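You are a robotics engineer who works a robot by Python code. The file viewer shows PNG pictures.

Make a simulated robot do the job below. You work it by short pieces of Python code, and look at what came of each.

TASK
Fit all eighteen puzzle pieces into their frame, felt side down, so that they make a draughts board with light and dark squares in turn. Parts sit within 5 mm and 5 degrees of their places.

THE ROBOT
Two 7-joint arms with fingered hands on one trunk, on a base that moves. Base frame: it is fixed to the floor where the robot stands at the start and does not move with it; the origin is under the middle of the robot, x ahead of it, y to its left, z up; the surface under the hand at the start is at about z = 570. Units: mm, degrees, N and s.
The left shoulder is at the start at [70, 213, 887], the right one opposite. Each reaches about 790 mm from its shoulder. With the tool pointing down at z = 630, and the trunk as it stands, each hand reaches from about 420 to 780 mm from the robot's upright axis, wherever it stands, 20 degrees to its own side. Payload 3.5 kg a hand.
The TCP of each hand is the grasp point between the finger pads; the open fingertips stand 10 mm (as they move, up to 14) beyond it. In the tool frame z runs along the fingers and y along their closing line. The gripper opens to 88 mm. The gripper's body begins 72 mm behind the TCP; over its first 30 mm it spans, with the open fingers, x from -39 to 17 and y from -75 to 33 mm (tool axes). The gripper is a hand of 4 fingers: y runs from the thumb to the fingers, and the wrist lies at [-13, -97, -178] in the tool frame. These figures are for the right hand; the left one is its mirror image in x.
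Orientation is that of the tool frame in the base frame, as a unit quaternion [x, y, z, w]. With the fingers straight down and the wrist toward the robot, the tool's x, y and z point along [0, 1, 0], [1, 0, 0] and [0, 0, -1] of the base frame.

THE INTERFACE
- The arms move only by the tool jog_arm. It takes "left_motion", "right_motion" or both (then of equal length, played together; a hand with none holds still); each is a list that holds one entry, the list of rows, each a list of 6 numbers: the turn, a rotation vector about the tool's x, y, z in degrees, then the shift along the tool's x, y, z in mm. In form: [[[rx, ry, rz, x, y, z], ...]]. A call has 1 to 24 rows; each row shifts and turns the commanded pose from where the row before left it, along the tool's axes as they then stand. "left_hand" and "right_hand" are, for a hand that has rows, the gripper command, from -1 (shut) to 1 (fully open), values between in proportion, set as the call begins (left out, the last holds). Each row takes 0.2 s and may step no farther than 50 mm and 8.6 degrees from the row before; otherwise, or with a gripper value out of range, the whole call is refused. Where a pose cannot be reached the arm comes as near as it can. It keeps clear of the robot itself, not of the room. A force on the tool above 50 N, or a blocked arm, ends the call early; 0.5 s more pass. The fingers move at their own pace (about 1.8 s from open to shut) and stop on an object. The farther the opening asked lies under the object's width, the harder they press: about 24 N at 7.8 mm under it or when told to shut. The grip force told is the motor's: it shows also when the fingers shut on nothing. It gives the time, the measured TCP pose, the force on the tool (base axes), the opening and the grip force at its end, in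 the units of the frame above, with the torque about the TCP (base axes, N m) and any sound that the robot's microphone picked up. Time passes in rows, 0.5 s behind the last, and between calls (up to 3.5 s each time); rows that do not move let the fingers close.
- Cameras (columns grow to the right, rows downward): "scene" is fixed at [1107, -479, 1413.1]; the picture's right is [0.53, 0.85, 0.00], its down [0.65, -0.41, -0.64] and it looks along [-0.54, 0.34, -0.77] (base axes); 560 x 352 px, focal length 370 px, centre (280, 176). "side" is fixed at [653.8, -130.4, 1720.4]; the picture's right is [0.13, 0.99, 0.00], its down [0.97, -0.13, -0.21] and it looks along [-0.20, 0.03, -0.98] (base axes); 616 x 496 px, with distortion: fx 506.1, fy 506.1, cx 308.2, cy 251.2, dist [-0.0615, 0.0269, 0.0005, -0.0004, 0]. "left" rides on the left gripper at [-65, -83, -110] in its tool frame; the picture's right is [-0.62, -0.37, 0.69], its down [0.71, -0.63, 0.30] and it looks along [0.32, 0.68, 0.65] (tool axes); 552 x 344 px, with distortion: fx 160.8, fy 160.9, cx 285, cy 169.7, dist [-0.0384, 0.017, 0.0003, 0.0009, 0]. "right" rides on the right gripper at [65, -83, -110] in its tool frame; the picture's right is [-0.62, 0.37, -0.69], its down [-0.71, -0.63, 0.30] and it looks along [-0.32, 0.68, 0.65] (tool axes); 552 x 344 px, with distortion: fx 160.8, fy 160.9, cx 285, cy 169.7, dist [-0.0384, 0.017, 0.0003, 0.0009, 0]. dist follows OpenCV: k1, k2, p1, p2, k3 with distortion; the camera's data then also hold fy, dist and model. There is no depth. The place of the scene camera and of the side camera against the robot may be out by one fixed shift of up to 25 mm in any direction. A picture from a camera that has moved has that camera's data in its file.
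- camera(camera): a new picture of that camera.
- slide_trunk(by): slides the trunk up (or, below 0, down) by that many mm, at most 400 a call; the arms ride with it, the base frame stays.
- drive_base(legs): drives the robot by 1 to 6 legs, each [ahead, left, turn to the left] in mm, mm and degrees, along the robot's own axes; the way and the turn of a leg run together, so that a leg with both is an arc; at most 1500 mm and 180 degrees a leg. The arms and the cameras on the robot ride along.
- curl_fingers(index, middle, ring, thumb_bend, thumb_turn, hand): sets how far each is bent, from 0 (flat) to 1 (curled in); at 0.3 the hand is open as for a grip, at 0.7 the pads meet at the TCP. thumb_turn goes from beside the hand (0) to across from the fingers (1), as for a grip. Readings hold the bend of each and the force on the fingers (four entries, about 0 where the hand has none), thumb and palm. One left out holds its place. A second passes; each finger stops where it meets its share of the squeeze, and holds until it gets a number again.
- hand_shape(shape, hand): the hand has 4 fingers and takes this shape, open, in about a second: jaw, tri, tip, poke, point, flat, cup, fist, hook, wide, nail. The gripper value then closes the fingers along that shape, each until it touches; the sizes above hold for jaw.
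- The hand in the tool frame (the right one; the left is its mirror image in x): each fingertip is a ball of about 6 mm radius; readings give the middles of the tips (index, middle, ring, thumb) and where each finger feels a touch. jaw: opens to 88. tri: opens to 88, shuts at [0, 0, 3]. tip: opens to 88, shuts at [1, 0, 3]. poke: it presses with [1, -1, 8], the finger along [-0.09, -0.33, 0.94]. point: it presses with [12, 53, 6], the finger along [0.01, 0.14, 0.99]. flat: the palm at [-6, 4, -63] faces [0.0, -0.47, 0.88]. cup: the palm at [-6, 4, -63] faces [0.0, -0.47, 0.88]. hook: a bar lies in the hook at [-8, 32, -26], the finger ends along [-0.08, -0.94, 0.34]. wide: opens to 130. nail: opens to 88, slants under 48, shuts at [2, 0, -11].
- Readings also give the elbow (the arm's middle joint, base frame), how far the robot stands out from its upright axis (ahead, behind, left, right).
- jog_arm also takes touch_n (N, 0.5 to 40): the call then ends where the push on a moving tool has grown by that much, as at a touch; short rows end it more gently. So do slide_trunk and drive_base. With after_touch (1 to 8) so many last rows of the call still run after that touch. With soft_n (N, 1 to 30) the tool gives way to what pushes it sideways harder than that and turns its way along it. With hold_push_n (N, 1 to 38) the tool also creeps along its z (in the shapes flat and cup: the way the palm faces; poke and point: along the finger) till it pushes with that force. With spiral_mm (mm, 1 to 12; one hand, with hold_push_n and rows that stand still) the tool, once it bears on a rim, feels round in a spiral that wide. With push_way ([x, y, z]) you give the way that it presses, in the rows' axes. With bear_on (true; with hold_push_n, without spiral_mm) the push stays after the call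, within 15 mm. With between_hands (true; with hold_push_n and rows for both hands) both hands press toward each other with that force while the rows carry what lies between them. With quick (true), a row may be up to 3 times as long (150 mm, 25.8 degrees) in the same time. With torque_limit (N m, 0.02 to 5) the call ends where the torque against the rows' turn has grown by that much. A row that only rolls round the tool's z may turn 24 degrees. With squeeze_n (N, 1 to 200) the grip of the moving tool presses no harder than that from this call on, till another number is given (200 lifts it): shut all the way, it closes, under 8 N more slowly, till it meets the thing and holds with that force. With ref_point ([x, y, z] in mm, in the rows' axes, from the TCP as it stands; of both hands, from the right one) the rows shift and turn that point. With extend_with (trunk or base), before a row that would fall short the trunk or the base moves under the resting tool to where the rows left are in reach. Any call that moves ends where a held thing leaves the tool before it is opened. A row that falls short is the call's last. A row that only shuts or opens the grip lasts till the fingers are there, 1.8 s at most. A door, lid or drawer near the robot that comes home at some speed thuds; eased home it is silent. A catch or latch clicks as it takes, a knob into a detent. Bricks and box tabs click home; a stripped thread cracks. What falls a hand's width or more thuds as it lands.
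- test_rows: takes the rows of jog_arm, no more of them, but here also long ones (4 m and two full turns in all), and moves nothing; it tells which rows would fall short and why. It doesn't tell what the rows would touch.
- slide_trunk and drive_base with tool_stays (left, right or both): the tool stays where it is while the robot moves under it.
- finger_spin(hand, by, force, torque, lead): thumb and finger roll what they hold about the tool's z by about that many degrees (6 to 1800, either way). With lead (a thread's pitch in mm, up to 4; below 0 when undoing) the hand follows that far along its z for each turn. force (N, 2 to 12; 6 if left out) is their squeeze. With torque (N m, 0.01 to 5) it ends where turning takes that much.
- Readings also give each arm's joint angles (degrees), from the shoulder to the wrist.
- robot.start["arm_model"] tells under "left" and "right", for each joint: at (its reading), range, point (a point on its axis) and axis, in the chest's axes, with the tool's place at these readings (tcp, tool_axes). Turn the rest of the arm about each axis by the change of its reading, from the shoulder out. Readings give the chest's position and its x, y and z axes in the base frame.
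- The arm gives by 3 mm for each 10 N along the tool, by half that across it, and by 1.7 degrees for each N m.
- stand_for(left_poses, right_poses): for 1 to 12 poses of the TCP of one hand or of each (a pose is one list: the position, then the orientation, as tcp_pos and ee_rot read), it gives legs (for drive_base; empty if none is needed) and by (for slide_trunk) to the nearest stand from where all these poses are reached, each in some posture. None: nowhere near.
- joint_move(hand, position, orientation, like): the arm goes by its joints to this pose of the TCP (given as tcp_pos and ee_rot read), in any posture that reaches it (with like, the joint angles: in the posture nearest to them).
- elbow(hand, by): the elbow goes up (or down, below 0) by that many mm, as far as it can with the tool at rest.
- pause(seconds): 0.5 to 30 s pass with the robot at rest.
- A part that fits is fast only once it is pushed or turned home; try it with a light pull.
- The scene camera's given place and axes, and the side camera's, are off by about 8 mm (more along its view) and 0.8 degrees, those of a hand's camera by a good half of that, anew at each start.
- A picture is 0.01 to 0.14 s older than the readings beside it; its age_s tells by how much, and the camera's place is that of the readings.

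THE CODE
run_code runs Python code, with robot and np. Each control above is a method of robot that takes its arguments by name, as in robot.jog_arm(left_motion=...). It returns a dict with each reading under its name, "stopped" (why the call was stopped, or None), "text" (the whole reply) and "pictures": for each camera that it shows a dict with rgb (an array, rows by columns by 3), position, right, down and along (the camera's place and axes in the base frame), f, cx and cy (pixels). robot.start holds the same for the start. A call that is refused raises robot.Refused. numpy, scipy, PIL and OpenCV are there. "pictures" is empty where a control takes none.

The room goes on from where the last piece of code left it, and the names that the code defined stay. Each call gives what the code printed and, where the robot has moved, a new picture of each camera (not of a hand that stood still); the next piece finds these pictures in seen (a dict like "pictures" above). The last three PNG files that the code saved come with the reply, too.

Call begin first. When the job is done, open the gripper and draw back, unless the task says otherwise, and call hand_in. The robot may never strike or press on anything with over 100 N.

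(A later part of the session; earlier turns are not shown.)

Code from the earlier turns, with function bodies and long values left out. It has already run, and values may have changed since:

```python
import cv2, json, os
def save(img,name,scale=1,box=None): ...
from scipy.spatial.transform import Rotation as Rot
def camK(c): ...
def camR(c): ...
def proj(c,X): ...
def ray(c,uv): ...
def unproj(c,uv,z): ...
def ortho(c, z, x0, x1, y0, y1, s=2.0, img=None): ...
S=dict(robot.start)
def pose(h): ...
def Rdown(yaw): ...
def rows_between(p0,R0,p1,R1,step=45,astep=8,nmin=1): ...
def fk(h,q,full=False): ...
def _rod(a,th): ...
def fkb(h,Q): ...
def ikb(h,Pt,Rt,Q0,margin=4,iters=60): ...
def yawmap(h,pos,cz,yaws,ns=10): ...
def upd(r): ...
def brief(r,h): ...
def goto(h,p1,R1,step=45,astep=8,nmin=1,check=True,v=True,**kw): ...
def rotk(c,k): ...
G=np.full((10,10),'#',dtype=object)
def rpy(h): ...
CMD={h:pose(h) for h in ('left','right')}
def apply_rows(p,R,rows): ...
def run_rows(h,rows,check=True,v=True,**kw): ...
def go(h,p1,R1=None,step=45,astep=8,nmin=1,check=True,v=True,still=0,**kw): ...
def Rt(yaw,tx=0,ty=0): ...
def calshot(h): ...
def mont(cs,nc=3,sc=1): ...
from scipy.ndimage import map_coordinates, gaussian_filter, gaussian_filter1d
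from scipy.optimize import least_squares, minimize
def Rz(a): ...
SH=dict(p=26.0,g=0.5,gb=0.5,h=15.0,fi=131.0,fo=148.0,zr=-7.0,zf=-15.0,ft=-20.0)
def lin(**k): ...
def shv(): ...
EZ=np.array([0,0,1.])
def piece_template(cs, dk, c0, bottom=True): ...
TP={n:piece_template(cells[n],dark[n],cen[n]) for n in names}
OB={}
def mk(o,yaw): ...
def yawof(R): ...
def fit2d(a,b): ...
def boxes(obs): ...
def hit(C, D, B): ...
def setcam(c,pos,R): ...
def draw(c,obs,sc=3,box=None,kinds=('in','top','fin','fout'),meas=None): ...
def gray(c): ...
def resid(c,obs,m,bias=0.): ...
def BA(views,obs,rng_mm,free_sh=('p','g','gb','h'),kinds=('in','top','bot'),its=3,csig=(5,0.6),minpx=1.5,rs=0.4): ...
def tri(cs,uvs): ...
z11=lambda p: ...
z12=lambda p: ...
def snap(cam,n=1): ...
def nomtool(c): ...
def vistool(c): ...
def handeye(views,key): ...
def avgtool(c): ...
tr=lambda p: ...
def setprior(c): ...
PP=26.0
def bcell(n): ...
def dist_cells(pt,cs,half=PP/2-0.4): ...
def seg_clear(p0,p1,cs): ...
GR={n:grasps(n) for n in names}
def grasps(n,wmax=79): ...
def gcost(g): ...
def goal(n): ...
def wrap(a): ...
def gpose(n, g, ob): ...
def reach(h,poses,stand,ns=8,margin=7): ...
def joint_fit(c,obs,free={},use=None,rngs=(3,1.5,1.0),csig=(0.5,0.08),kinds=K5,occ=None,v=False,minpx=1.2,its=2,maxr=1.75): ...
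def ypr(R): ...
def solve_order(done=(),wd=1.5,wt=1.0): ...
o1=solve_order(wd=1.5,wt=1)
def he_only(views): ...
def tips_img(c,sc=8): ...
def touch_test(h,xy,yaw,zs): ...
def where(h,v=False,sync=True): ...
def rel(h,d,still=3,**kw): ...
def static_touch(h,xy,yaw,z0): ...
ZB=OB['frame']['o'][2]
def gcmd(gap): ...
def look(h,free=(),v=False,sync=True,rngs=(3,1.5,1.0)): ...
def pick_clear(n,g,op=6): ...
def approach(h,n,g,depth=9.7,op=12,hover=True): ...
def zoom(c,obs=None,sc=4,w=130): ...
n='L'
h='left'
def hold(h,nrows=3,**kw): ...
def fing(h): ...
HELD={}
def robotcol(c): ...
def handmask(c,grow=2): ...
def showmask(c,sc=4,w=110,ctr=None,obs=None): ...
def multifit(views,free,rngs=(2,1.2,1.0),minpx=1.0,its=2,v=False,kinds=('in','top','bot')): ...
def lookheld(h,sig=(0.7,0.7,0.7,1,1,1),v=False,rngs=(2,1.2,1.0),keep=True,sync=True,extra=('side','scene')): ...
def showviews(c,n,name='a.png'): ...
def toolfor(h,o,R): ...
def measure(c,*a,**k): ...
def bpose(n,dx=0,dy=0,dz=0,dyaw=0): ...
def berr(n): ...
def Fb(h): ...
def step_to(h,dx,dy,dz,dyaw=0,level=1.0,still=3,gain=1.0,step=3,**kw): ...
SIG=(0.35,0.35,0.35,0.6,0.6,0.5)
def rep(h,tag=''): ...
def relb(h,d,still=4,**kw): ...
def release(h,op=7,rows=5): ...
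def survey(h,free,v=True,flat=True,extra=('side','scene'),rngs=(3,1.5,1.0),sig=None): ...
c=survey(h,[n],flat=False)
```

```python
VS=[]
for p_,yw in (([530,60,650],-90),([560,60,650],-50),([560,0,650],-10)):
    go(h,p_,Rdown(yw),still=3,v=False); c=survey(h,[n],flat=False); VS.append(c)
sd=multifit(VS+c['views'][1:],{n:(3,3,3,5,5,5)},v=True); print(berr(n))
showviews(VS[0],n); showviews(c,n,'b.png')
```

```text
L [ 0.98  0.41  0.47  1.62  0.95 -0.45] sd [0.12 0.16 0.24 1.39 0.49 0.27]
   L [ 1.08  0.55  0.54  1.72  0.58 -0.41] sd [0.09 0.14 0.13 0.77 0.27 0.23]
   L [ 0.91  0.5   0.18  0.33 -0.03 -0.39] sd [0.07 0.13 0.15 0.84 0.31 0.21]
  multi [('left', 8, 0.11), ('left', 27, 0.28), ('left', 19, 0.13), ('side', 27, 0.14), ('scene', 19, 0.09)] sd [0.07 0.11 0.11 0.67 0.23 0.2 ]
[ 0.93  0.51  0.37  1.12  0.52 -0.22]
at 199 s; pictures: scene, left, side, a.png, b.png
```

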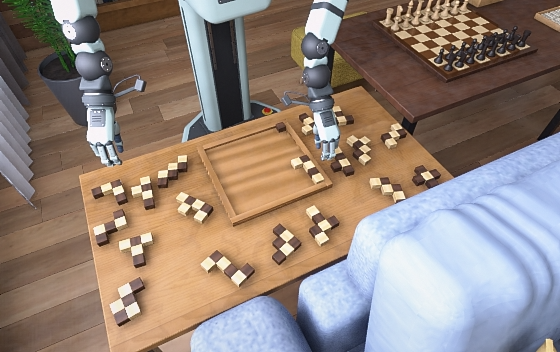

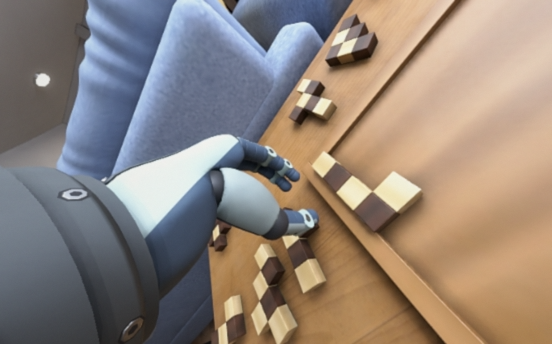

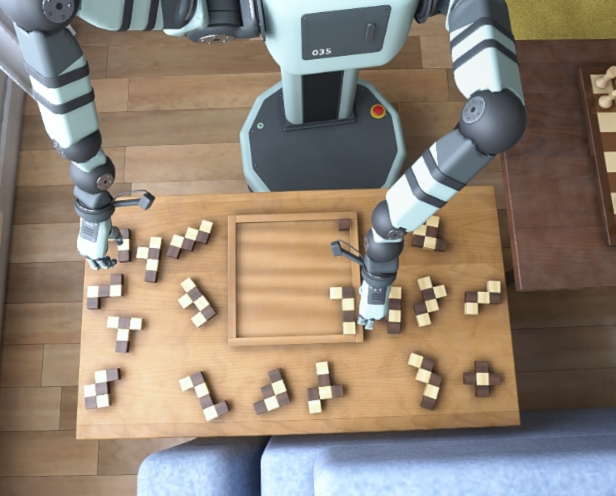

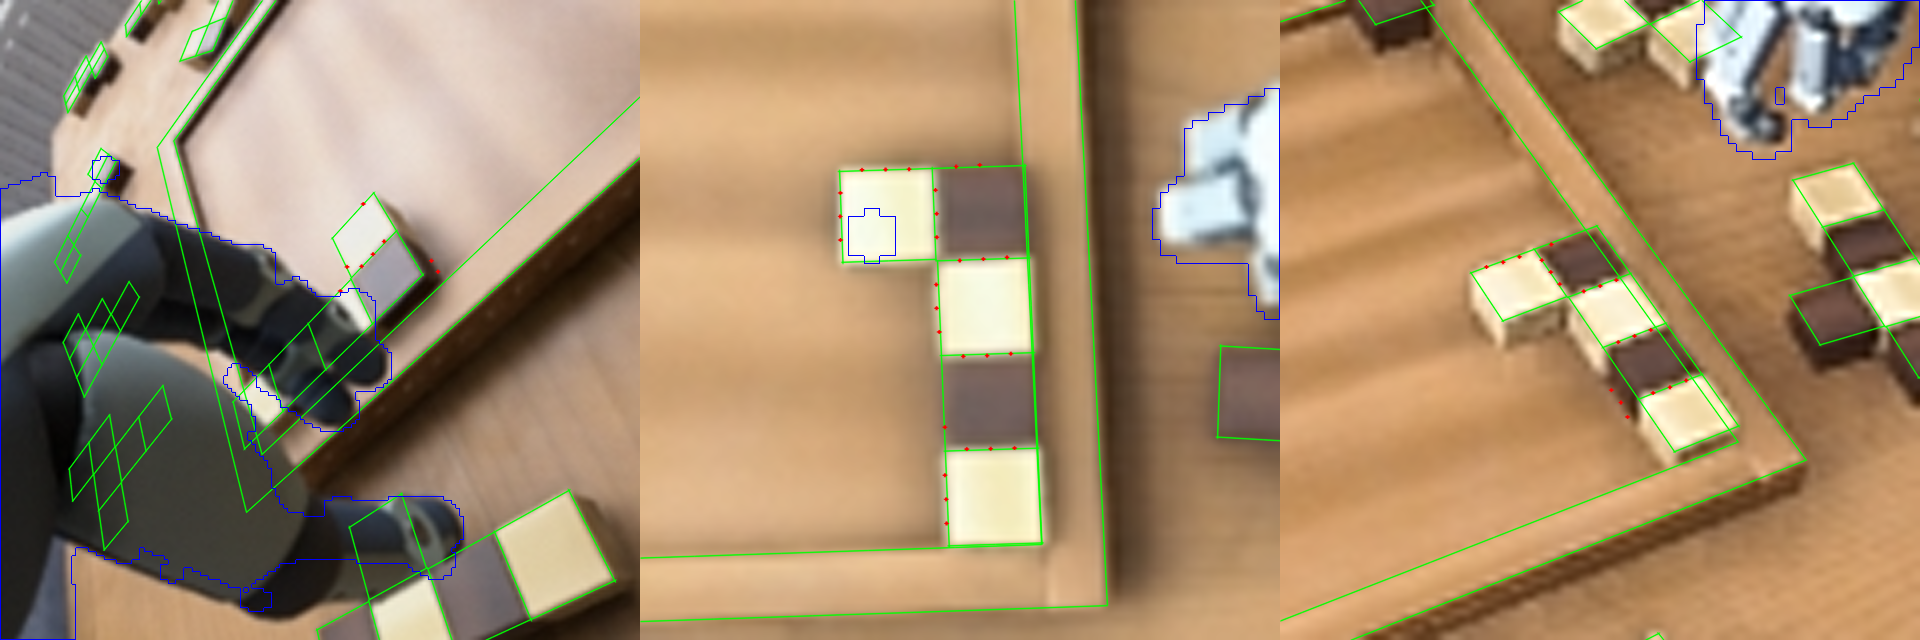

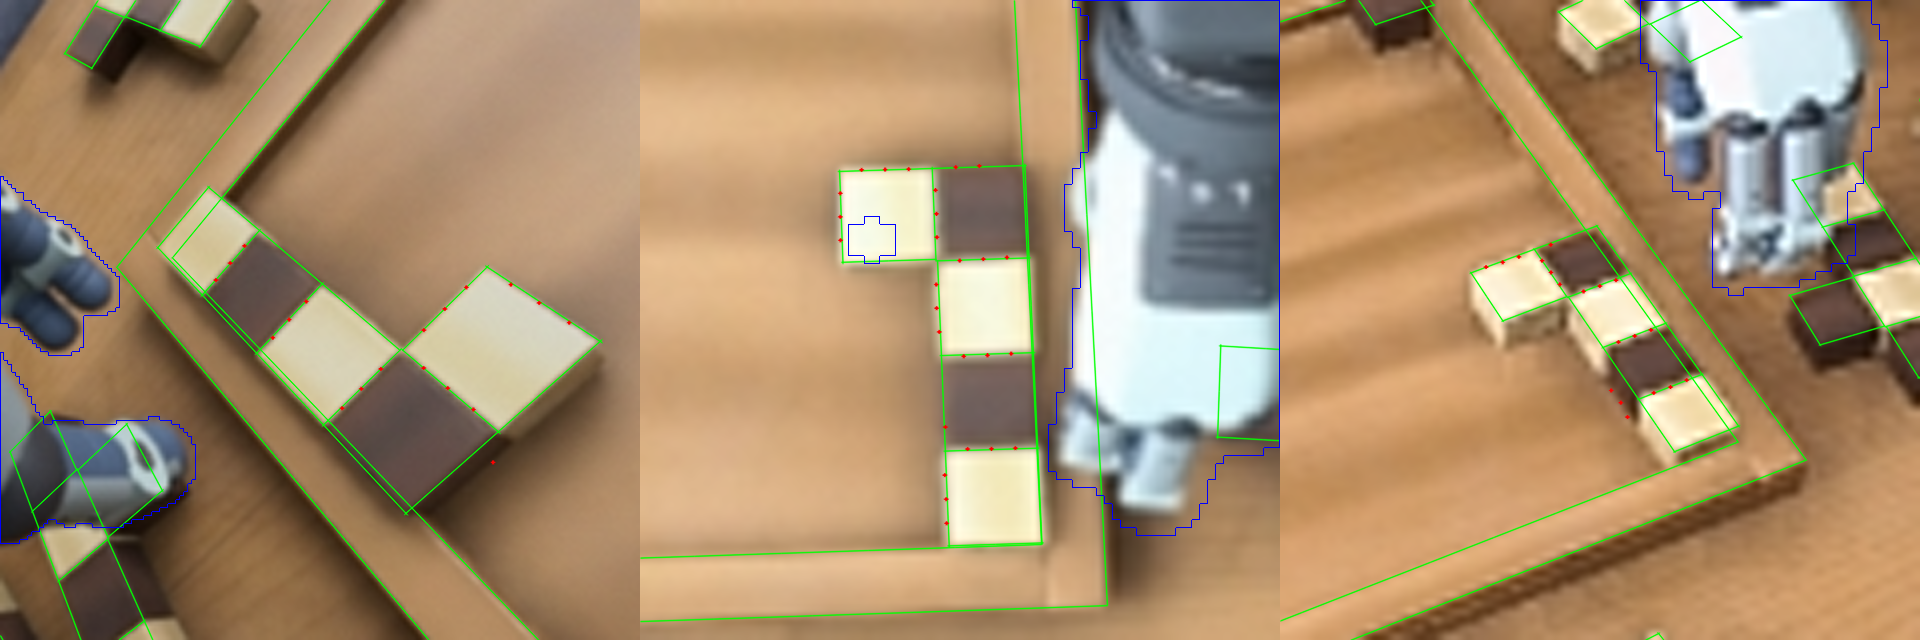

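```python
def robotcol(c):
    a=cv2.GaussianBlur(c['rgb'].astype(np.float32),(0,0),0.7); R_,G_,B_=a[...,0],a[...,1],a[...,2]
    m=((R_<G_*1.03+1)&(R_<B_*1.06+2)&~((R_>235)&(B_<R_-4))).astype(np.uint8)
    return cv2.morphologyEx(m,cv2.MORPH_OPEN,np.ones((2,2),np.uint8))
_hit=hit
def _measure(c,obs,fit=None,rng_mm=4.,minpx=1.5,kinds=('in','top','bot'),occ=None,maxr=1.75,mincell=5.):
    g=gray(c); H,W=g.shape; sv=shv(); C=c['position']; Rc=camR(c)
    A=[];N=[];T=[];POL=[];KI=[];ON=[]
    for n in (fit or obs):
        if '_s' not in TP[n]:
            L=[]
            for A0,A1,nv,pol,kind in TP[n]['E']:
                tv=(A1-A0)@sv; tv/=np.linalg.norm(tv)
                for t in ((0.2,0.4,0.6,0.8) if kind[0]!='f' else np.linspace(.06,.94,30)): L.append((A0*(1-t)+A1*t,nv,tv,pol,kind))
            TP[n]['_s']=[np.array(x) for x in zip(*L)]
        a,nv,tv,pol,kind=TP[n]['_s']; k=np.isin(kind,kinds); R_=obs[n]['R']
        A.append(a[k]);N.append(nv[k]@R_.T);T.append(tv[k]@R_.T);POL.append(pol[k]);KI.append(kind[k]);ON+= [n]*k.sum()
    A,N,T,POL,KI=map(np.concatenate,(A,N,T,POL,KI)); ON=np.array(ON)
    O=np.array([obs[n]['o'] for n in ON]); Ro=np.array([obs[n]['R'] for n in ON])
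    X=O+np.einsum('nij,nj->ni',Ro,A@sv)
    Y=(X-C)@Rc.T
    ok=(Y[:,2]>15)&(np.hypot(Y[:,0],Y[:,1])<maxr*Y[:,2])
    uv=proj(c,X); ok&=(uv[:,0]>5)&(uv[:,0]<W-6)&(uv[:,1]>5)&(uv[:,1]<H-6)
    tt=proj(c,X+T)-uv; tl=np.linalg.norm(tt,axis=1); tt/=tl[:,None]+1e-9
    nn=np.c_[-tt[:,1],tt[:,0]]; sc=((proj(c,X+N)-uv)*nn).sum(1); nn*=np.sign(sc)[:,None]; sc=np.abs(sc)
    ok&=(sc*SH['p']>mincell)&(tl*SH['p']>mincell)
    sidew=((proj(c,X-EZ*SH['h'])-uv)*nn).sum(1)
    ok&=~((KI=='top')&(sidew>0.7)); ok&=~((KI=='bot')&(sidew<1.5))
    idx=np.where(ok)[0]
    if len(idx)==0: return None
    idx=idx[c['_m'][uv[idx,1].round().astype(int),uv[idx,0].round().astype(int)]==0]
    if len(idx)==0: return None
    B=boxes(occ or obs); iscell=B[2][:,:2].max(1)<20; Bc=tuple(b[iscell] for b in B)
    Xt=X[idx]+EZ*0.3+N[idx]*np.where(KI[idx]=='bot',0.8,0)[:,None]
    dd=np.linalg.norm(Xt-C,axis=1); th,_=hit(C,(Xt-C)/dd[:,None],B); idx=idx[th>dd-1.0]
    if len(idx)==0: return None
    vis=np.ones(len(idx),bool); isf=np.char.startswith(KI[idx],'f')
    Xo=X[idx]+N[idx]*(2.5/sc[idx])[:,None]; d2=np.linalg.norm(Xo-C,axis=1); D2=(Xo-C)/d2[:,None]
    tc,_=hit(C,D2,Bc); ta,_=hit(C,D2,B)
    cellbg=np.isfinite(tc)&(tc<=ta+1e-6)
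    vis&=(KI[idx]=='in')|~cellbg
    vis&=(KI[idx]!='bot')|np.isinf(ta)
    if isf.any():
        Xi=X[idx]-N[idx]*(2.5/sc[idx])[:,None]; D3=(Xi-C)/np.linalg.norm(Xi-C,axis=1)[:,None]; tc,_=hit(C,D3,Bc); ta,_=hit(C,D3,B)
        vis&=~(isf&np.isfinite(tc)&(tc<=ta+1e-6))
    idx=idx[vis]
    if len(idx)==0: return None
    rp=np.clip(rng_mm*sc[idx],minpx,14); rp=np.minimum(rp,np.maximum(sc[idx]*SH['p']*0.45,minpx))
    st=0.25; M=int(np.ceil((rp.max()+3)/st)); s=np.arange(-M,M+1)*st
    tw=np.linspace(-1,1,5)[None,:]*(tl[idx]*SH['p']*0.08)[:,None]
    Pp=uv[idx,None,None,:]+s[None,:,None,None]*nn[idx,None,None,:]+tw[:,None,:,None]*tt[idx,None,None,:]
    if '_sp' not in c:
        from scipy.ndimage import spline_filter
        c['_sp']=spline_filter(g,3)
    prof=map_coordinates(c['_sp'],[Pp[...,1],Pp[...,0]],order=3,mode='nearest',prefilter=False).mean(2)
    dp=gaussian_filter1d(prof,0.6/st,axis=1,order=1)/st
    pol=POL[idx][:,None]; dp=np.where(pol==0,np.abs(dp),dp*pol)
    dm=np.where(np.abs(s)[None]<=rp[:,None],dp,-9); j=dm.argmax(1); ar=np.arange(len(idx))
    a,b,c_=dp[ar,j-1],dp[ar,j],dp[ar,j+1]
    good=(b>=a)&(b>=c_)&(b>np.where(KI[idx]=='in',0.035,0.025))
    off=s[j]+st*0.5*(a-c_)/np.minimum(a-2*b+c_,-1e-9)
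    idx=idx[good];off=off[good];b=b[good]
    if len(idx)==0: return None
    w=np.where(KI[idx]=='in',1.,0.6)*np.clip(b/0.12,0.3,1)/np.sqrt(1+(sc[idx]*0.8)**2)*0.87
    return dict(A=A[idx],on=ON[idx],uv=uv[idx]+off[:,None]*nn[idx],nn=nn[idx],pol=POL[idx],kind=KI[idx],w=w,sc=sc[idx],st=b)
def flatten(n,z=None):
    OB[n]['R']=Rz(yawof(OB[n]['R'])); OB[n]['o'][2]=ZB if z is None else z
PLACED=['L']
flatten('L'); multifit(VS+c['views'][1:],{'L':(1,1,1,.01,.01,1)},v=True); print(berr('L'))
flatten('L'); multifit(VS+c['views'][1:],{'L':(1,1,.01,.01,.01,1)},v=True); print(berr('L'))
go('left',[480,260,740],Rdown(10))
where('right'); go('right',[480,-220,660],Rdown(0))
static_touch('right',[480,-220],0,595)
print([robot.pause(seconds=s_)['right_ft_force'] for s_ in (0.5,0.5,0.5,2,2,2)])
```

```text
multi [('left', 18, 0.13), ('left', 44, 0.23), ('left', 40, 0.1), ('side', 51, 0.13), ('scene', 44, 0.09)] sd [0.06 0.07 0.09 0.01 0.01 0.11]
[0.92 0.67 0.39 0.   0.   0.03]
  multi [('left', 17, 0.1), ('left', 44, 0.2), ('left', 40, 0.12), ('side', 51, 0.16), ('scene', 44, 0.08)] sd [0.05 0.07 0.01 0.01 0.01 0.12]
[ 1.03  0.68  0.    0.   -0.    0.01]
left stop: None pos [482.9, 260.6, 737.9] F [-0.3, 1.0, 0.6] gap 30.1 gf 0.2 t 200.8
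right stop: None pos [481.2, -216.6, 660.3] F [-0.7, -0.2, 0.4] gap 25.5 gf 0.2 t 203.4
[ 479.9  -220.17  594.53] [-0.1  0.  -0.6] [0.0, 0.0, 0.0, 0.0, 0.0, 0.0] [2.8 4.3 3.3]
[ 479.32 -220.34  593.73] [-0.9 -0.1 -0.5] [0.1, 0.1, 0.1, 0.1, 0.0, 0.0] [2.8 4.3 3.3]
[ 479.52 -220.4   592.32] [-0.1 -0.2 -0.5] [0.0, 0.0, 0.0, 0.0, 0.0, 0.0] [2.8 4.3 3.3]
[ 480.16 -220.21  591.78] [ 0.2 -0.1  0.5] [0.0, 0.1, 0.1, 0.1, 0.1, 0.0] [2.8 2.1 3.3]
[ 480.24 -220.73  591.62] [-0.1 -0.1  1.9] [0.1, 0.0, 0.0, 0.1, 1.4, 0.0] [2.8 3.5 3.2]
[ 480.43 -220.92  591.61] [0.2 0.  1.3] [0.0, 0.1, 0.0, 0.0, 1.7, 0.0] [2.8 3.5 3.2]
[ 481.46 -220.63  591.07] [0.3 0.1 2.1] [1.4, 0.0, 0.0, 0.0, 0.0, 0.0] [1.2 1.7 0.8]
[ 480.46 -220.58  591.59] [-0.6  0.2  6. ] [4.0, 2.4, 0.1, 0.0, 0.0, 0.1] [3.  2.5 2.4]
[[-0.6, -0.5, -0.1], [-1.2, -0.2, 0.6], [-0.1, 0.5, -0.1], [-0.1, -0.5, 0.2], [-0.7, -0.2, 0.3], [0.0, -0.5, 0.1]]
at 225 s; pictures: scene, right, left, side
```

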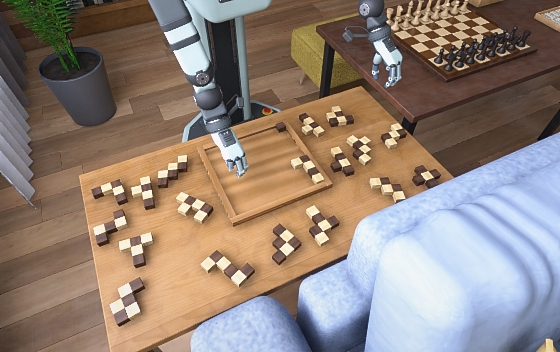

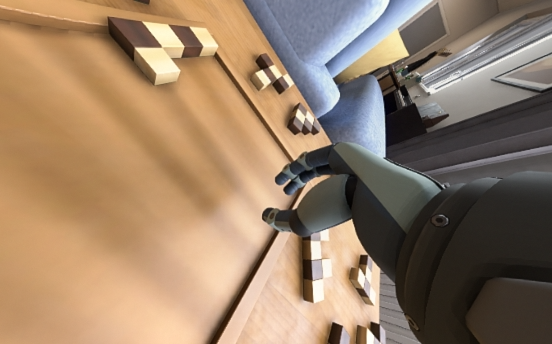

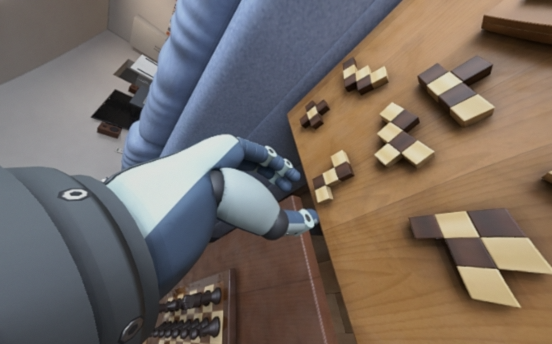

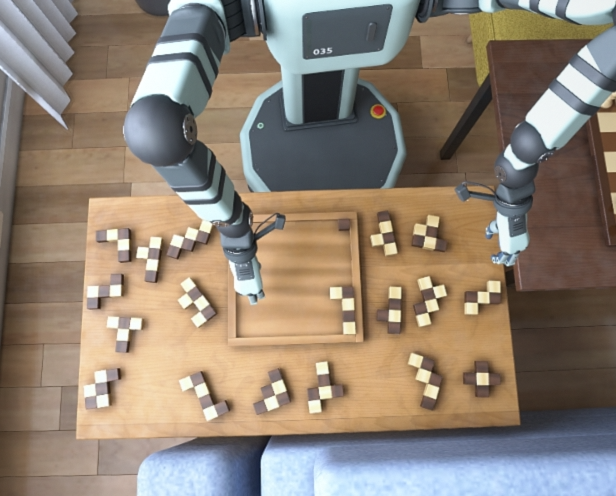

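```python
TIPB={'left':10.5,'right':9.7}
OB['frame']['o'][2]+=0.3; SH['zr']-=0.3; ZB=OB['frame']['o'][2]; SH['ft']=570-ZB
flatten('L'); multifit(VS+c['views'][1:],{'L':(1,1,.01,.01,.01,1)}); print(berr('L'))
def grab(h,n,sq=10,lift=45,depth=None):
    r=hold(h,8,**{h+'_hand':-1,'squeeze_n':sq}); r=hold(h,4); fing(h)
    c=survey(h,[n],v=False); pt,R=CMD[h]; OB[n]['R']=Rz(yawof(OB[n]['R']))
    HELD[h]=(n,R.T@(OB[n]['o']-pt),R.T@OB[n]['R'])
    r=rel(h,[0,0,8],step=2,still=2)
    c,_=lookheld(h,sig=(1,1,1,2,2,1.5)); print('  lifted dh',c['dh'],'in hand',HELD[h][1],r['stopped']); 
    r=rel(h,[0,0,lift-8],step=12,still=1); fing(h)
    return c
h='right'; n='V'; g=GR[n][0]
go(h,[430,-400,660],Rdown(40))
c,ok=approach(h,n,g); print(S['right_joint angles'],S['right_elbow'])
if ok: c=grab(h,n); showviews(c,n)
```

```text
[0.95 0.67 0.   0.   0.   0.04]
right stop: None pos [430.4, -401.0, 660.3] F [-0.7, 0.9, 0.5] gap 25.7 gf 0.0 t 227.3
clear (np.float64(3.5), 'Y1')
above err [-0.31  0.3   0.41] -0.13 gap 35.8
at err [-0.22 -0.47 -0.27] [ 0.06  0.09 -0.17] [0.1, 0.0, 0.0, 0.0, 0.1, 0.0]
[85.5, 60.8, 0.0, 48.1, -53.6, -62.7, -105.6] [210.6, -472.0, 954.3]
  gap 19.3 gf 9.7 ff [5.1, 4.4, 0.1, 0.0, 9.4, 0.1] tips [[7.8, 15.1, 3.7], [-6.8, 15.6, 4.7], [0.4, -17.9, 1.6]] F [0.5, 0.0, 0.4]
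  lifted dh [-0.38 -0.12  0.23 -0.67 -1.   -0.32] in hand [  5.38 -17.69  -0.47] None
  gap 19.2 gf 10.1 ff [5.1, 4.3, 0.0, 0.1, 9.4, 0.0] tips [[7.8, 15.1, 3.7], [-7.0, 16.1, 3.0], [0.7, -18.6, 2.3]] F [0.2, -0.6, -0.4]
at 240 s; pictures: scene, right, side, a.png
```

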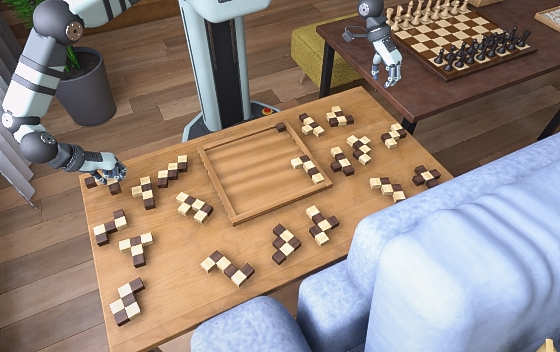

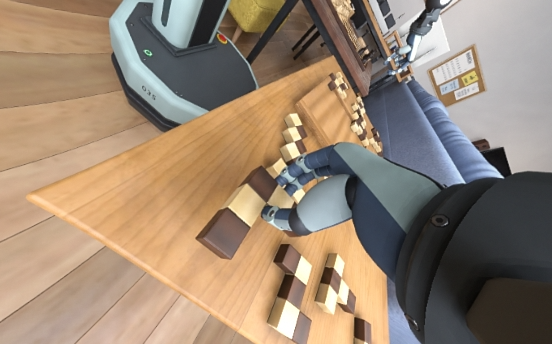

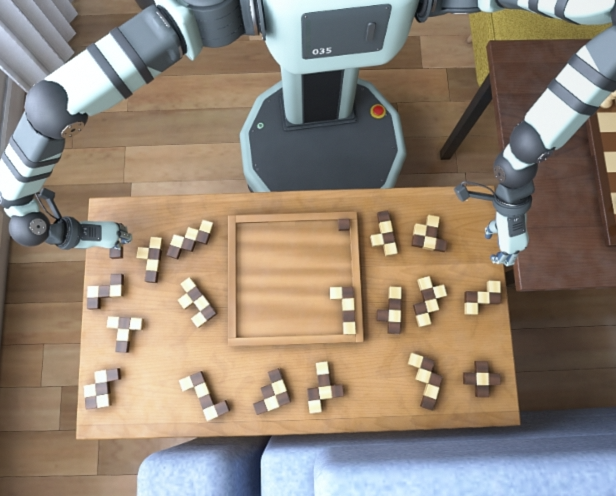

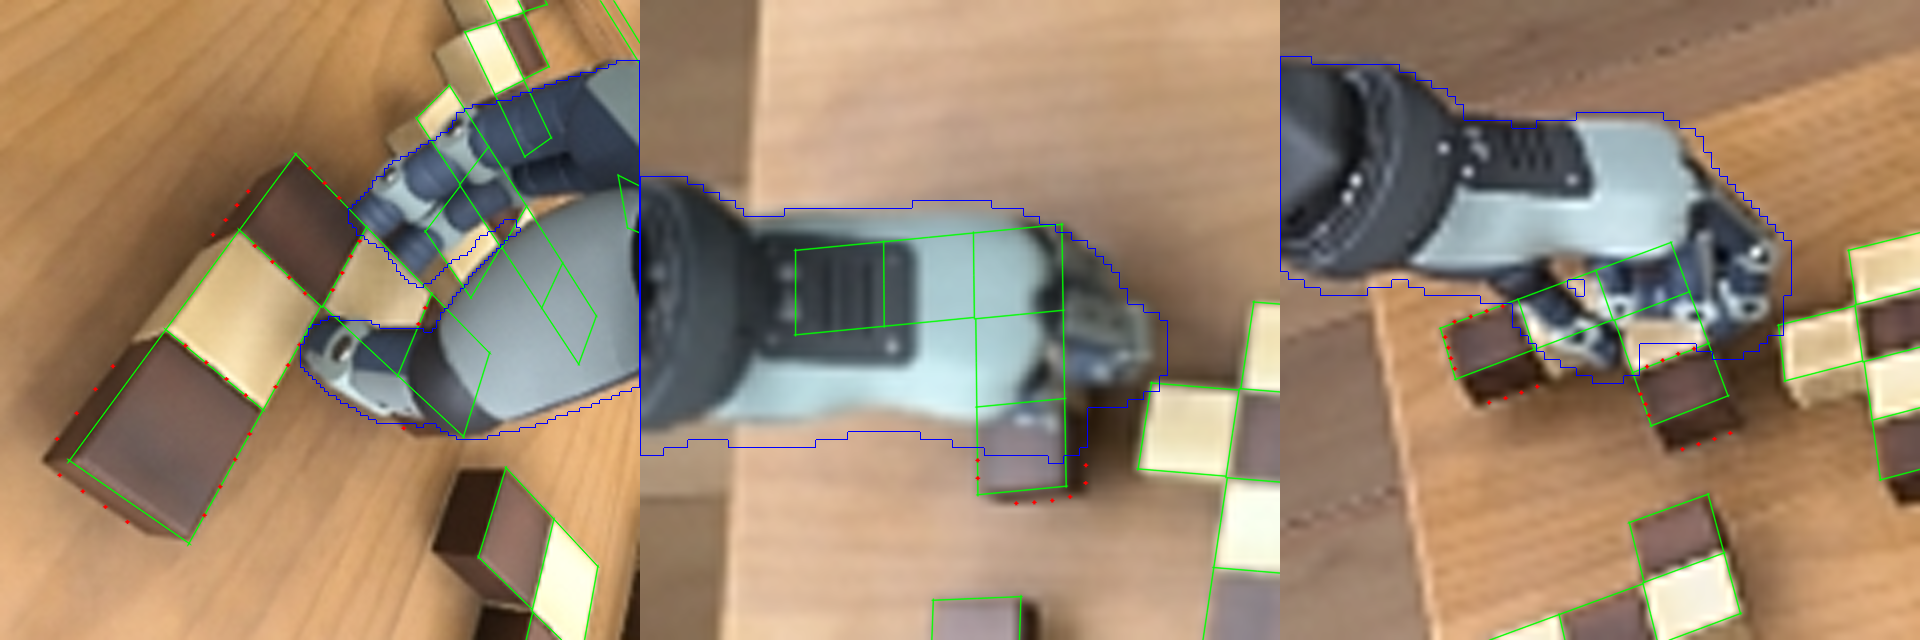

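```python
from scipy.optimize import linprog
GAPH=0.43; WALL=130.53
def cellpos(n,e):   # cell centres in board coordinates for offset e=(dx,dy,dyaw)
    cs=bcell(n); c0=cs.mean(0); return c0+(cs-c0)@Rz(e[2])[:2,:2].T+e[:2]
def perr(n): e=berr(n); return np.array([e[0],e[1],e[5]])
def clearance(n,e,walls=True,others=None):
    a=cellpos(n,np.array(e,float)); out=9.
    for m in (PLACED if others is None else others)+['#']:
        if m==n: continue
        em=perr(m) if m!='#' else np.zeros(3); b=cellpos(m,em) if m!='#' else np.array([[-117.,117]])
        d=np.abs(a[:,None]-b[None]).max(2)-(PP-2*GAPH)-12.6*abs(np.radians(e[2]-em[2])); out=min(out,d.min())
    if walls: out=min(out,WALL-np.abs(a).max()-(13-GAPH)-12.6*abs(np.radians(e[2])))
    return out
def best_entry(n,walls=True,cap=1.8,ref=(0,0,0),lim=3):
    best=(-99,None)
    f=lambda e:min(clearance(n,e,walls),cap)-0.03*np.hypot(e[0]-ref[0],e[1]-ref[1])-0.1*abs(e[2]-ref[2])
    for dx in np.arange(-lim,lim+.1,0.5):
        for dy in np.arange(-lim,lim+.1,0.5):
            v=f((dx,dy,0))
            if v>best[0]: best=(v,(dx,dy,0))
    r=minimize(lambda e:-f(e),np.array(best[1],float),method='Nelder-Mead',options=dict(initial_simplex=np.array(best[1])+np.array([[0,0,0],[.3,0,0],[0,.3,0],[0,0,.3]]),maxfev=200))
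    e=r.x.copy()
    # centre each axis in what room there is
    for ax in (0,1,0,1):
        ts=np.arange(-4,4.01,0.1); cl=np.array([clearance(n,e+np.eye(3)[ax]*t,walls) for t in ts]); 
        # clearance that belongs to this axis only: the range where it is not worse than 0
        ok=cl>=min(0.0,cl[40]-1e-6); lo=hi=40
        while lo>0 and ok[lo-1]: lo-=1
        while hi<80 and ok[hi+1]: hi+=1
        lo,hi=e[ax]+ts[lo],e[ax]+ts[hi]
        e[ax]=(lo+hi)/2 if hi-lo<2*cap else np.clip(ref[ax],lo+cap,hi-cap)
    return e,clearance(n,e,walls)
def contacts():
    C=[]
    for a in range(-1,10):
        for b in range(-1,10):
            for ax in (0,1):
                a2,b2=(a+1,b) if ax==0 else (a,b+1)
                gt=lambda i,j:G[i,j] if 0<=i<10 and 0<=j<10 else 'wall'
                A_,B_=gt(a,b),gt(a2,b2)
                if A_==B_ or (A_ in('wall','#') and B_ in('wall','#')): continue
                mid=(np.array([a+a2,b+b2])/2-4.5)*PP
                for s_ in (-12.5,12.5): C.append((A_,B_,ax,mid+np.eye(2)[1-ax]*s_))
    return C
CT=contacts()
def plan_final(order,v=True,lim=1.2):
    k=len(order); NV=k*9   # final xy, entry xy, t per axis (two segments each) ; |f| 
    NV=k*12; iF=lambda i,ax:12*i+ax; iE=lambda i,ax:12*i+2+ax; iT=lambda i,ax,s:12*i+4+ax*3+s; iA=lambda i,ax:12*i+10+ax
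    A=[];b=[]
    def disp(m,ax,pt):
        if m in('wall','#'): return 0.
        e=perr(m); r=pt-bcell(m).mean(0); return e[ax]+np.radians(e[2])*(-r[1] if ax==0 else r[0])
    for A_,B_,ax,pt in CT:
        g0=(WALL-130+GAPH) if 'wall' in(A_,B_) else 2*GAPH
        ia=order.index(A_) if A_ in order else -1; ib=order.index(B_) if B_ in order else -1
        if ia<0 and ib<0: continue
        late,early,sg=(ib,A_,1) if ib>ia else (ia,B_,-1); ie=min(ia,ib)
        for kind in 'FE':
            row=np.zeros(NV); row[(iF if kind=='F' else iE)(late,ax)]=-sg; rhs=g0
            if ie>=0: row[iF(ie,ax)]=sg
            else: rhs-=sg*disp(early,ax,pt)
            if kind=='E':
                for s_ in range(3): row[iT(late,ax,s_)]=1
            else: row[iT(late,ax,0)]=0.5
            A.append(row); b.append(rhs)
    cvec=np.zeros(NV); bd=[(None,None)]*NV
    for i in range(k):
        for ax in (0,1):
            for sg in (1,-1):
                row=np.zeros(NV); row[iF(i,ax)]=sg; row[iA(i,ax)]=-1; A.append(row); b.append(0)
            cvec[iA(i,ax)]=0.12; bd[iF(i,ax)]=(-lim,lim); bd[iE(i,ax)]=(-3,3)
            for s_,(lo,hi,w) in enumerate(((-3,0.7,6),(0,0.4,2),(0,0.5,0.6))): cvec[iT(i,ax,s_)]=-w; bd[iT(i,ax,s_)]=(lo,hi)
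    r=linprog(cvec,A_ub=np.array(A),b_ub=b,bounds=bd); x=r.x.reshape(k,12)
    if v: print(' | '.join('%s (%.1f,%.1f) t %.1f %.1f'%(order[i],*x[i,:2],x[i,4:7].sum(),x[i,7:10].sum()) for i in range(k)))
    return {order[i]:x[i,:2] for i in range(k)}
ORDER=[n_ for n_,_ in o1]; GI=dict(o1)
todo=lambda:[k for k in ORDER if k not in PLACED]
FIN=plan_final(todo())
print(best_entry('V',False),best_entry('V',True))
def hover(h,e,dz=30,via=None):
    n=HELD[h][0]; pt,Rt_=toolfor(h,*bpose(n,e[0],e[1],dz+20,e[2]))
    for p_,yw in (via or []): go(h,p_,Rdown(yw),step=35,astep=7,v=False)
    go(h,pt,Rt_,step=35,astep=7,still=1,v=False); c,_=lookheld(h,sig=(1.5,1.5,1.5,2,2,2)); print('  carried dh',c['dh'],S[h+'_joint angles'])
    step_to(h,e[0],e[1],dz,e[2],step=10); return rep(h,'hover')
e1,_=best_entry('V',False)
c=hover(h,e1,24,via=[([450,-350,660],40)]); showviews(c,n)
```

```text
V (0.3,0.1) t 0.4 1.6 | Z2 (0.2,0.6) t 1.6 1.6 | Z1 (0.7,0.6) t 1.6 1.6 | Q (1.2,0.6) t 1.6 1.6 | R (-0.0,-0.0) t 1.5 1.6 | T (-0.0,-0.0) t 1.6 1.6 | Y1 (-0.0,0.5) t 0.9 1.6 | K (-0.5,0.5) t 1.5 1.6 | W (-0.5,1.0) t 1.6 1.2 | S (-0.5,0.5) t 1.6 1.6 | F (-0.0,0.6) t 0.9 0.9 | A (0.1,1.1) t 1.2 1.6 | Y3 (-0.5,-0.0) t 1.6 1.4 | X (-0.4,-0.0) t 1.6 1.6 | Y2 (-0.4,-0.0) t 1.1 0.9 | H (-0.0,-0.0) t 1.1 1.4 | M (-0.0,-0.0) t 0.9 1.1
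(array([ 1.91, -0.28, -0.  ]), np.float64(1.8004300079334319)) (array([ 0.53, -0.35, -0.  ]), np.float64(0.4253754269007961))
  carried dh [-0.   -0.32 -0.66 -0.82 -0.72 -1.45] [108.8, -6.7, 20.8, 82.8, 25.3, 11.6, 10.9]
hover e [ 1.96 -0.81 23.54  0.3   0.58  1.06] dh [ 0.26 -0.63  0.14  0.45  0.74  1.07] F [ 0.5  0.1 -0.5] [5.4 3.7 8.8]
at 246 s; pictures: scene, right, side, a.png
```

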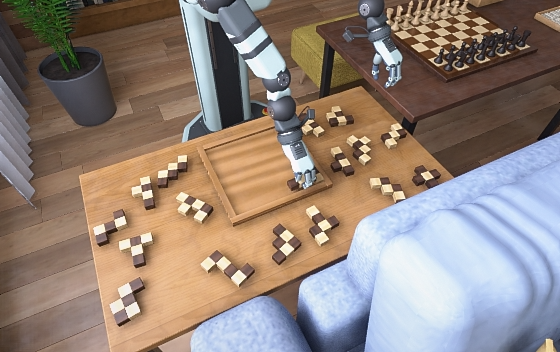

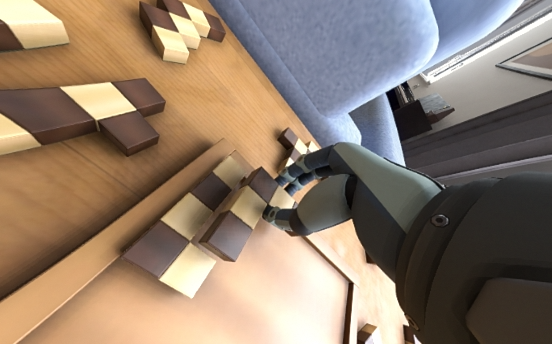

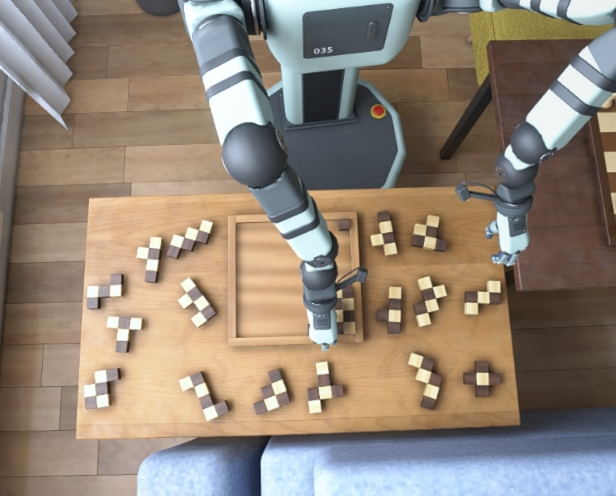

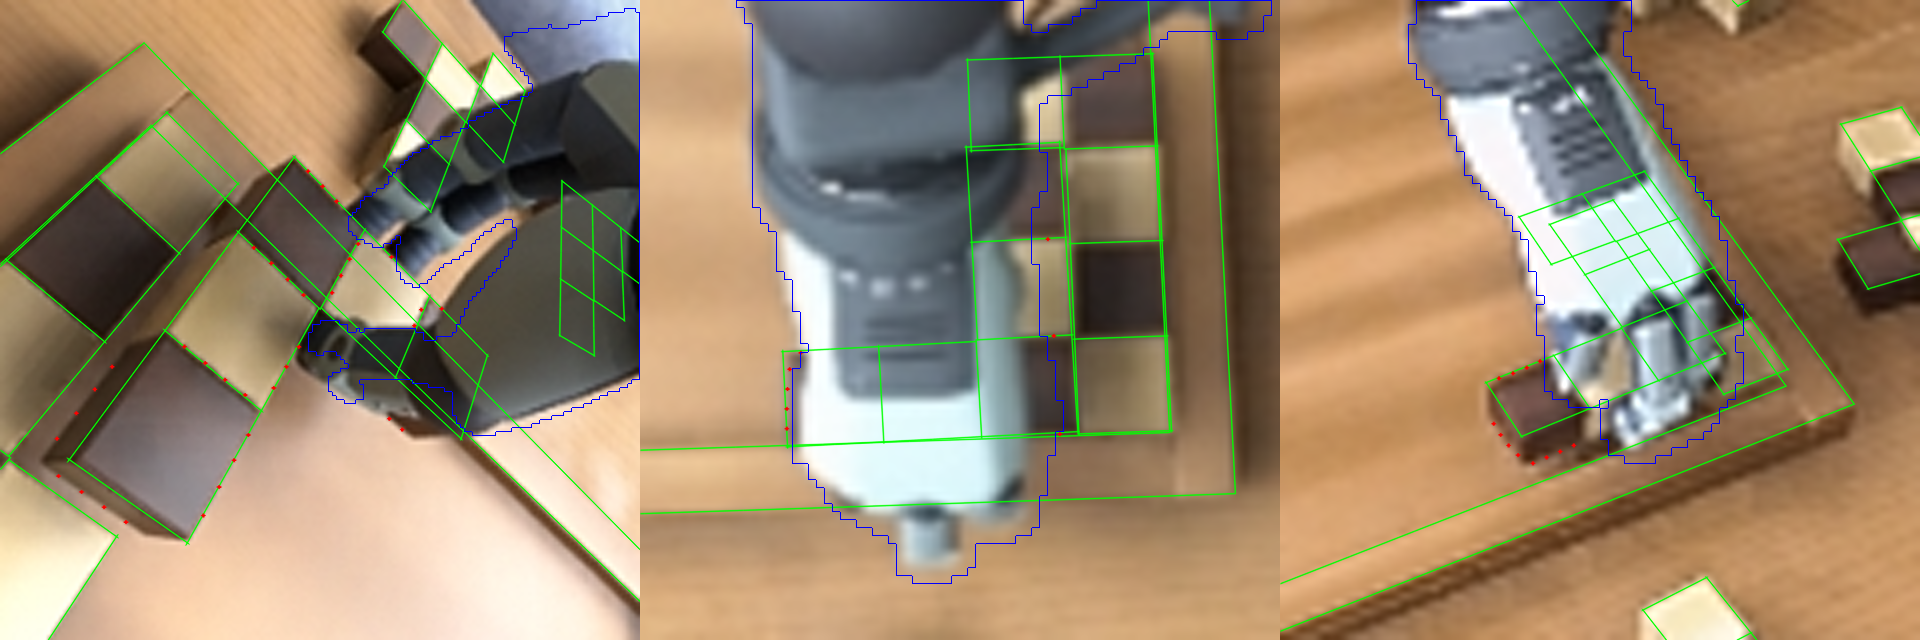

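```python
c=rep(h,'still'); c=rep(h,'still')
for dz in (20,19,16,13,11,10.5):
    step_to(h,e1[0],e1[1]-0.3,dz,step=1.5,still=2); c=rep(h,str(dz))
showviews(c,n)
```

```text
still e [ 1.98 -0.84 23.53  0.52  0.73  1.19] dh [ 0.02 -0.03 -0.01  0.23  0.13  0.13] F [ 0.5  0.1 -0.5] [5.4 3.7 8.8]
still e [ 2.   -0.82 23.52  0.63  0.78  1.22] dh [ 0.    0.01 -0.01  0.12  0.04  0.03] F [ 0.5  0.1 -0.5] [5.4 3.7 8.8]
20 e [ 1.   -1.43 20.13  0.39  0.21  0.33] dh [-0.   -0.03 -0.05  0.19  0.05 -0.03] F [-1.1 -0.  -0.1] [5.3 3.6 8.9]
19 e [ 2.51  0.07 18.77  0.2  -0.09 -0.1 ] dh [-0.04  0.06  0.04  0.12  0.09  0.04] F [-0.1  0.9 -0.8] [5.4 3.7 8.9]
16 e [ 0.56 -0.18 16.25 -0.38  0.12 -0.01] dh [ 0.07  0.03 -0.01 -0.05 -0.06  0.09] F [ 0.2 -1.2 -0.9] [5.2 3.6 8.8]
13 e [ 2.57 -0.42 12.08  0.06 -0.08 -0.08] dh [-0.04  0.01 -0.    0.08  0.07 -0.03] F [ 0.9 -0.6 -0.4] [5.3 3.6 8.9]
11 e [ 1.82 -1.33 11.03 -0.66 -0.47 -0.48] dh [-0.17  0.26 -0.17 -0.81 -0.4  -0.42] F [-0.9 -0.2 -0.3] [5.1 4.3 9.3]
10.5 e [ 2.08 -0.84 10.37 -0.37 -0.03  0.38] dh [ 0.07 -0.05 -0.06 -0.43 -0.15 -0.01] F [-0.5  0.3 -0.5] [5.  4.2 9.3]
at 252 s; pictures: scene, right, side, a.png
```

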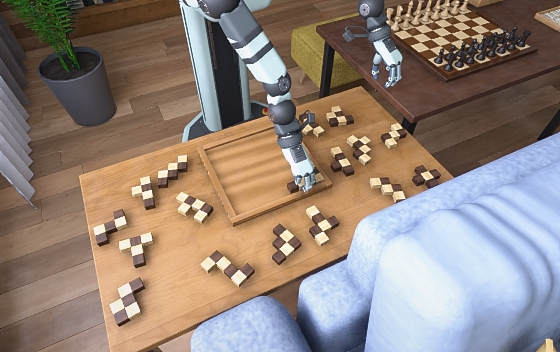

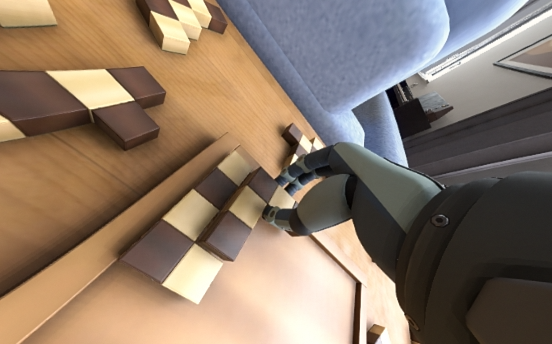

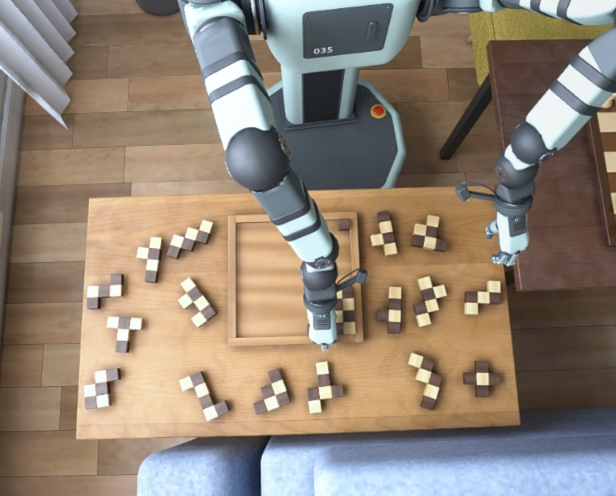

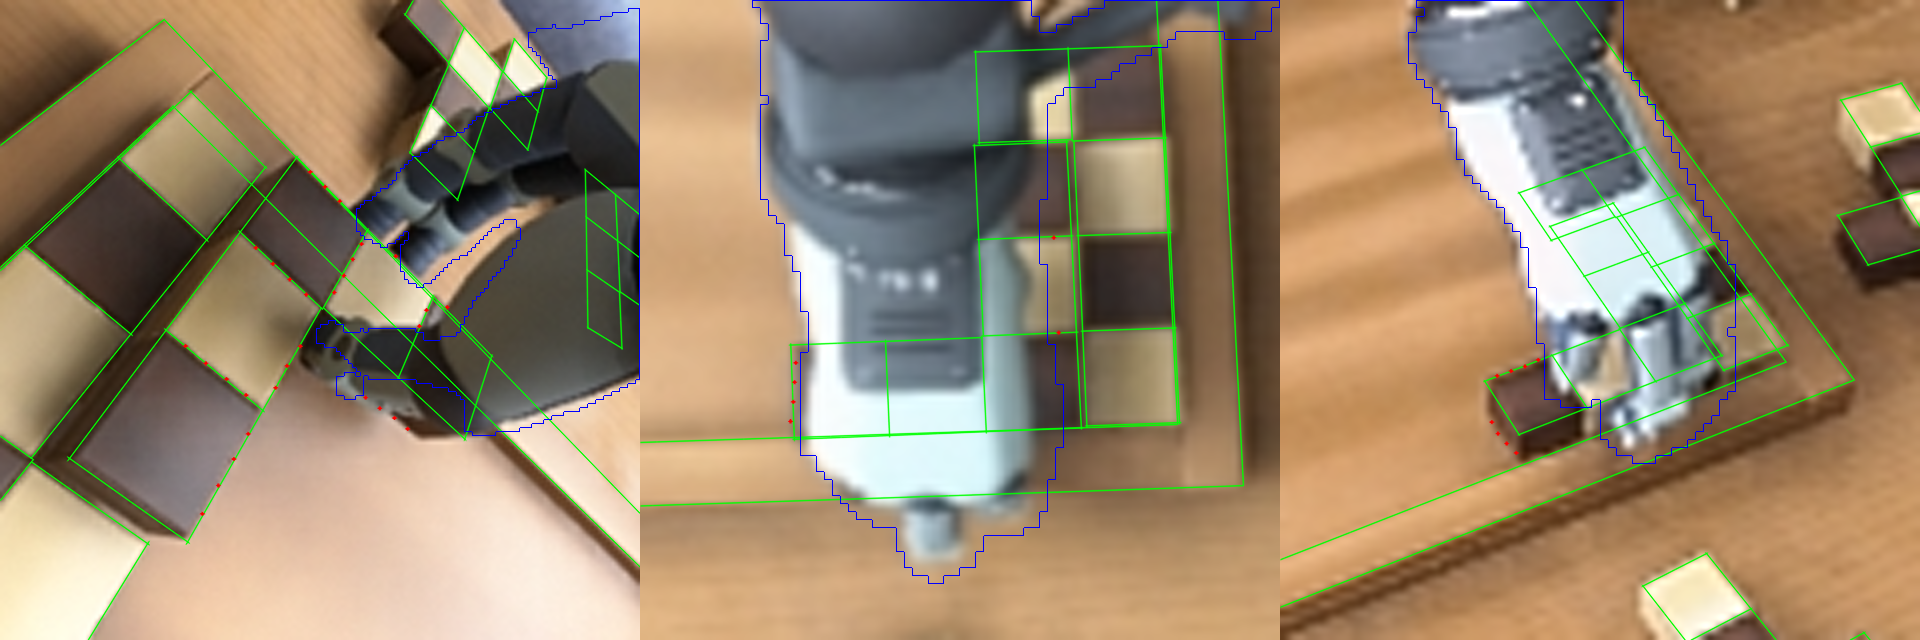

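```python
def step2(h,tgt,dz,gain=0.5,rg=0.5,level=0.0,step=1.0,still=2,ff=(0,0),**kw):
    n=HELD[h][0]; e=berr(n); Rf=OB['frame']['R']
    d=np.r_[(np.array(tgt[:2])-e[:2])*gain+ff,dz-e[2]]; w=np.array([-e[3]*level,-e[4]*level,(tgt[2]-e[5])*rg])
    dR=Rot.from_rotvec(np.radians(Rf@w)).as_matrix(); p,R=CMD[h]; o=OB[n]['o']
    return go(h,o+Rf@d+dR@(p-o),dR@R,step=step,astep=1,still=still,v=False,check=False,**kw)
tg=(0.2,-0.6,0)
for i in range(5):
    step2(h,tg,10.2,gain=0.7); c=rep(h)
    if abs(berr(n)[0]-tg[0])<0.3: break
for dz in (8.5,7,5):
    step2(h,tg,dz,gain=0.4,rg=0.3); c=rep(h,str(dz))
    if Fb(h)[2]>2: break
```

```text
e [ 0.76  0.28 10.6  -0.62 -0.33 -0.17] dh [ 0.03 -0.    0.08 -0.21 -0.29 -0.05] F [-0.6 -0.4 -1. ] [5.2 4.2 9.3]
 e [ 0.68 -0.85  9.9  -0.59 -0.55 -0.19] dh [ 0.03 -0.04  0.01  0.02 -0.29 -0.01] F [ 0.3  0.5 -0.7] [5.1 4.2 9.3]
 e [ 0.09 -0.62  9.94 -0.62 -0.52 -0.19] dh [-0.   -0.01 -0.07 -0.04  0.03  0.02] F [-0.1 -0.4 -0.7] [5.1 4.1 9.3]
8.5 e [ 0.49  0.35  9.06 -0.05  0.16  0.45] dh [ 0.22 -0.22  0.22  0.7   0.65  0.09] F [ 0.1 -0.3 -0.3] [5.5 3.5 8.9]
7 e [ 0.53 -0.98  7.17  0.19  0.44  0.57] dh [-0.02  0.06  0.02  0.27  0.23  0.16] F [-1.   0.2 -0.3] [5.5 3.6 9.1]
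5 e [ 0.17 -0.7   5.22  0.22  0.56  0.12] dh [-0.05  0.02  0.05  0.08  0.06  0.04] F [ 0.6  0.3 -0.8] [5.5 3.6 9.1]
at 257 s; pictures: scene, right, side
```

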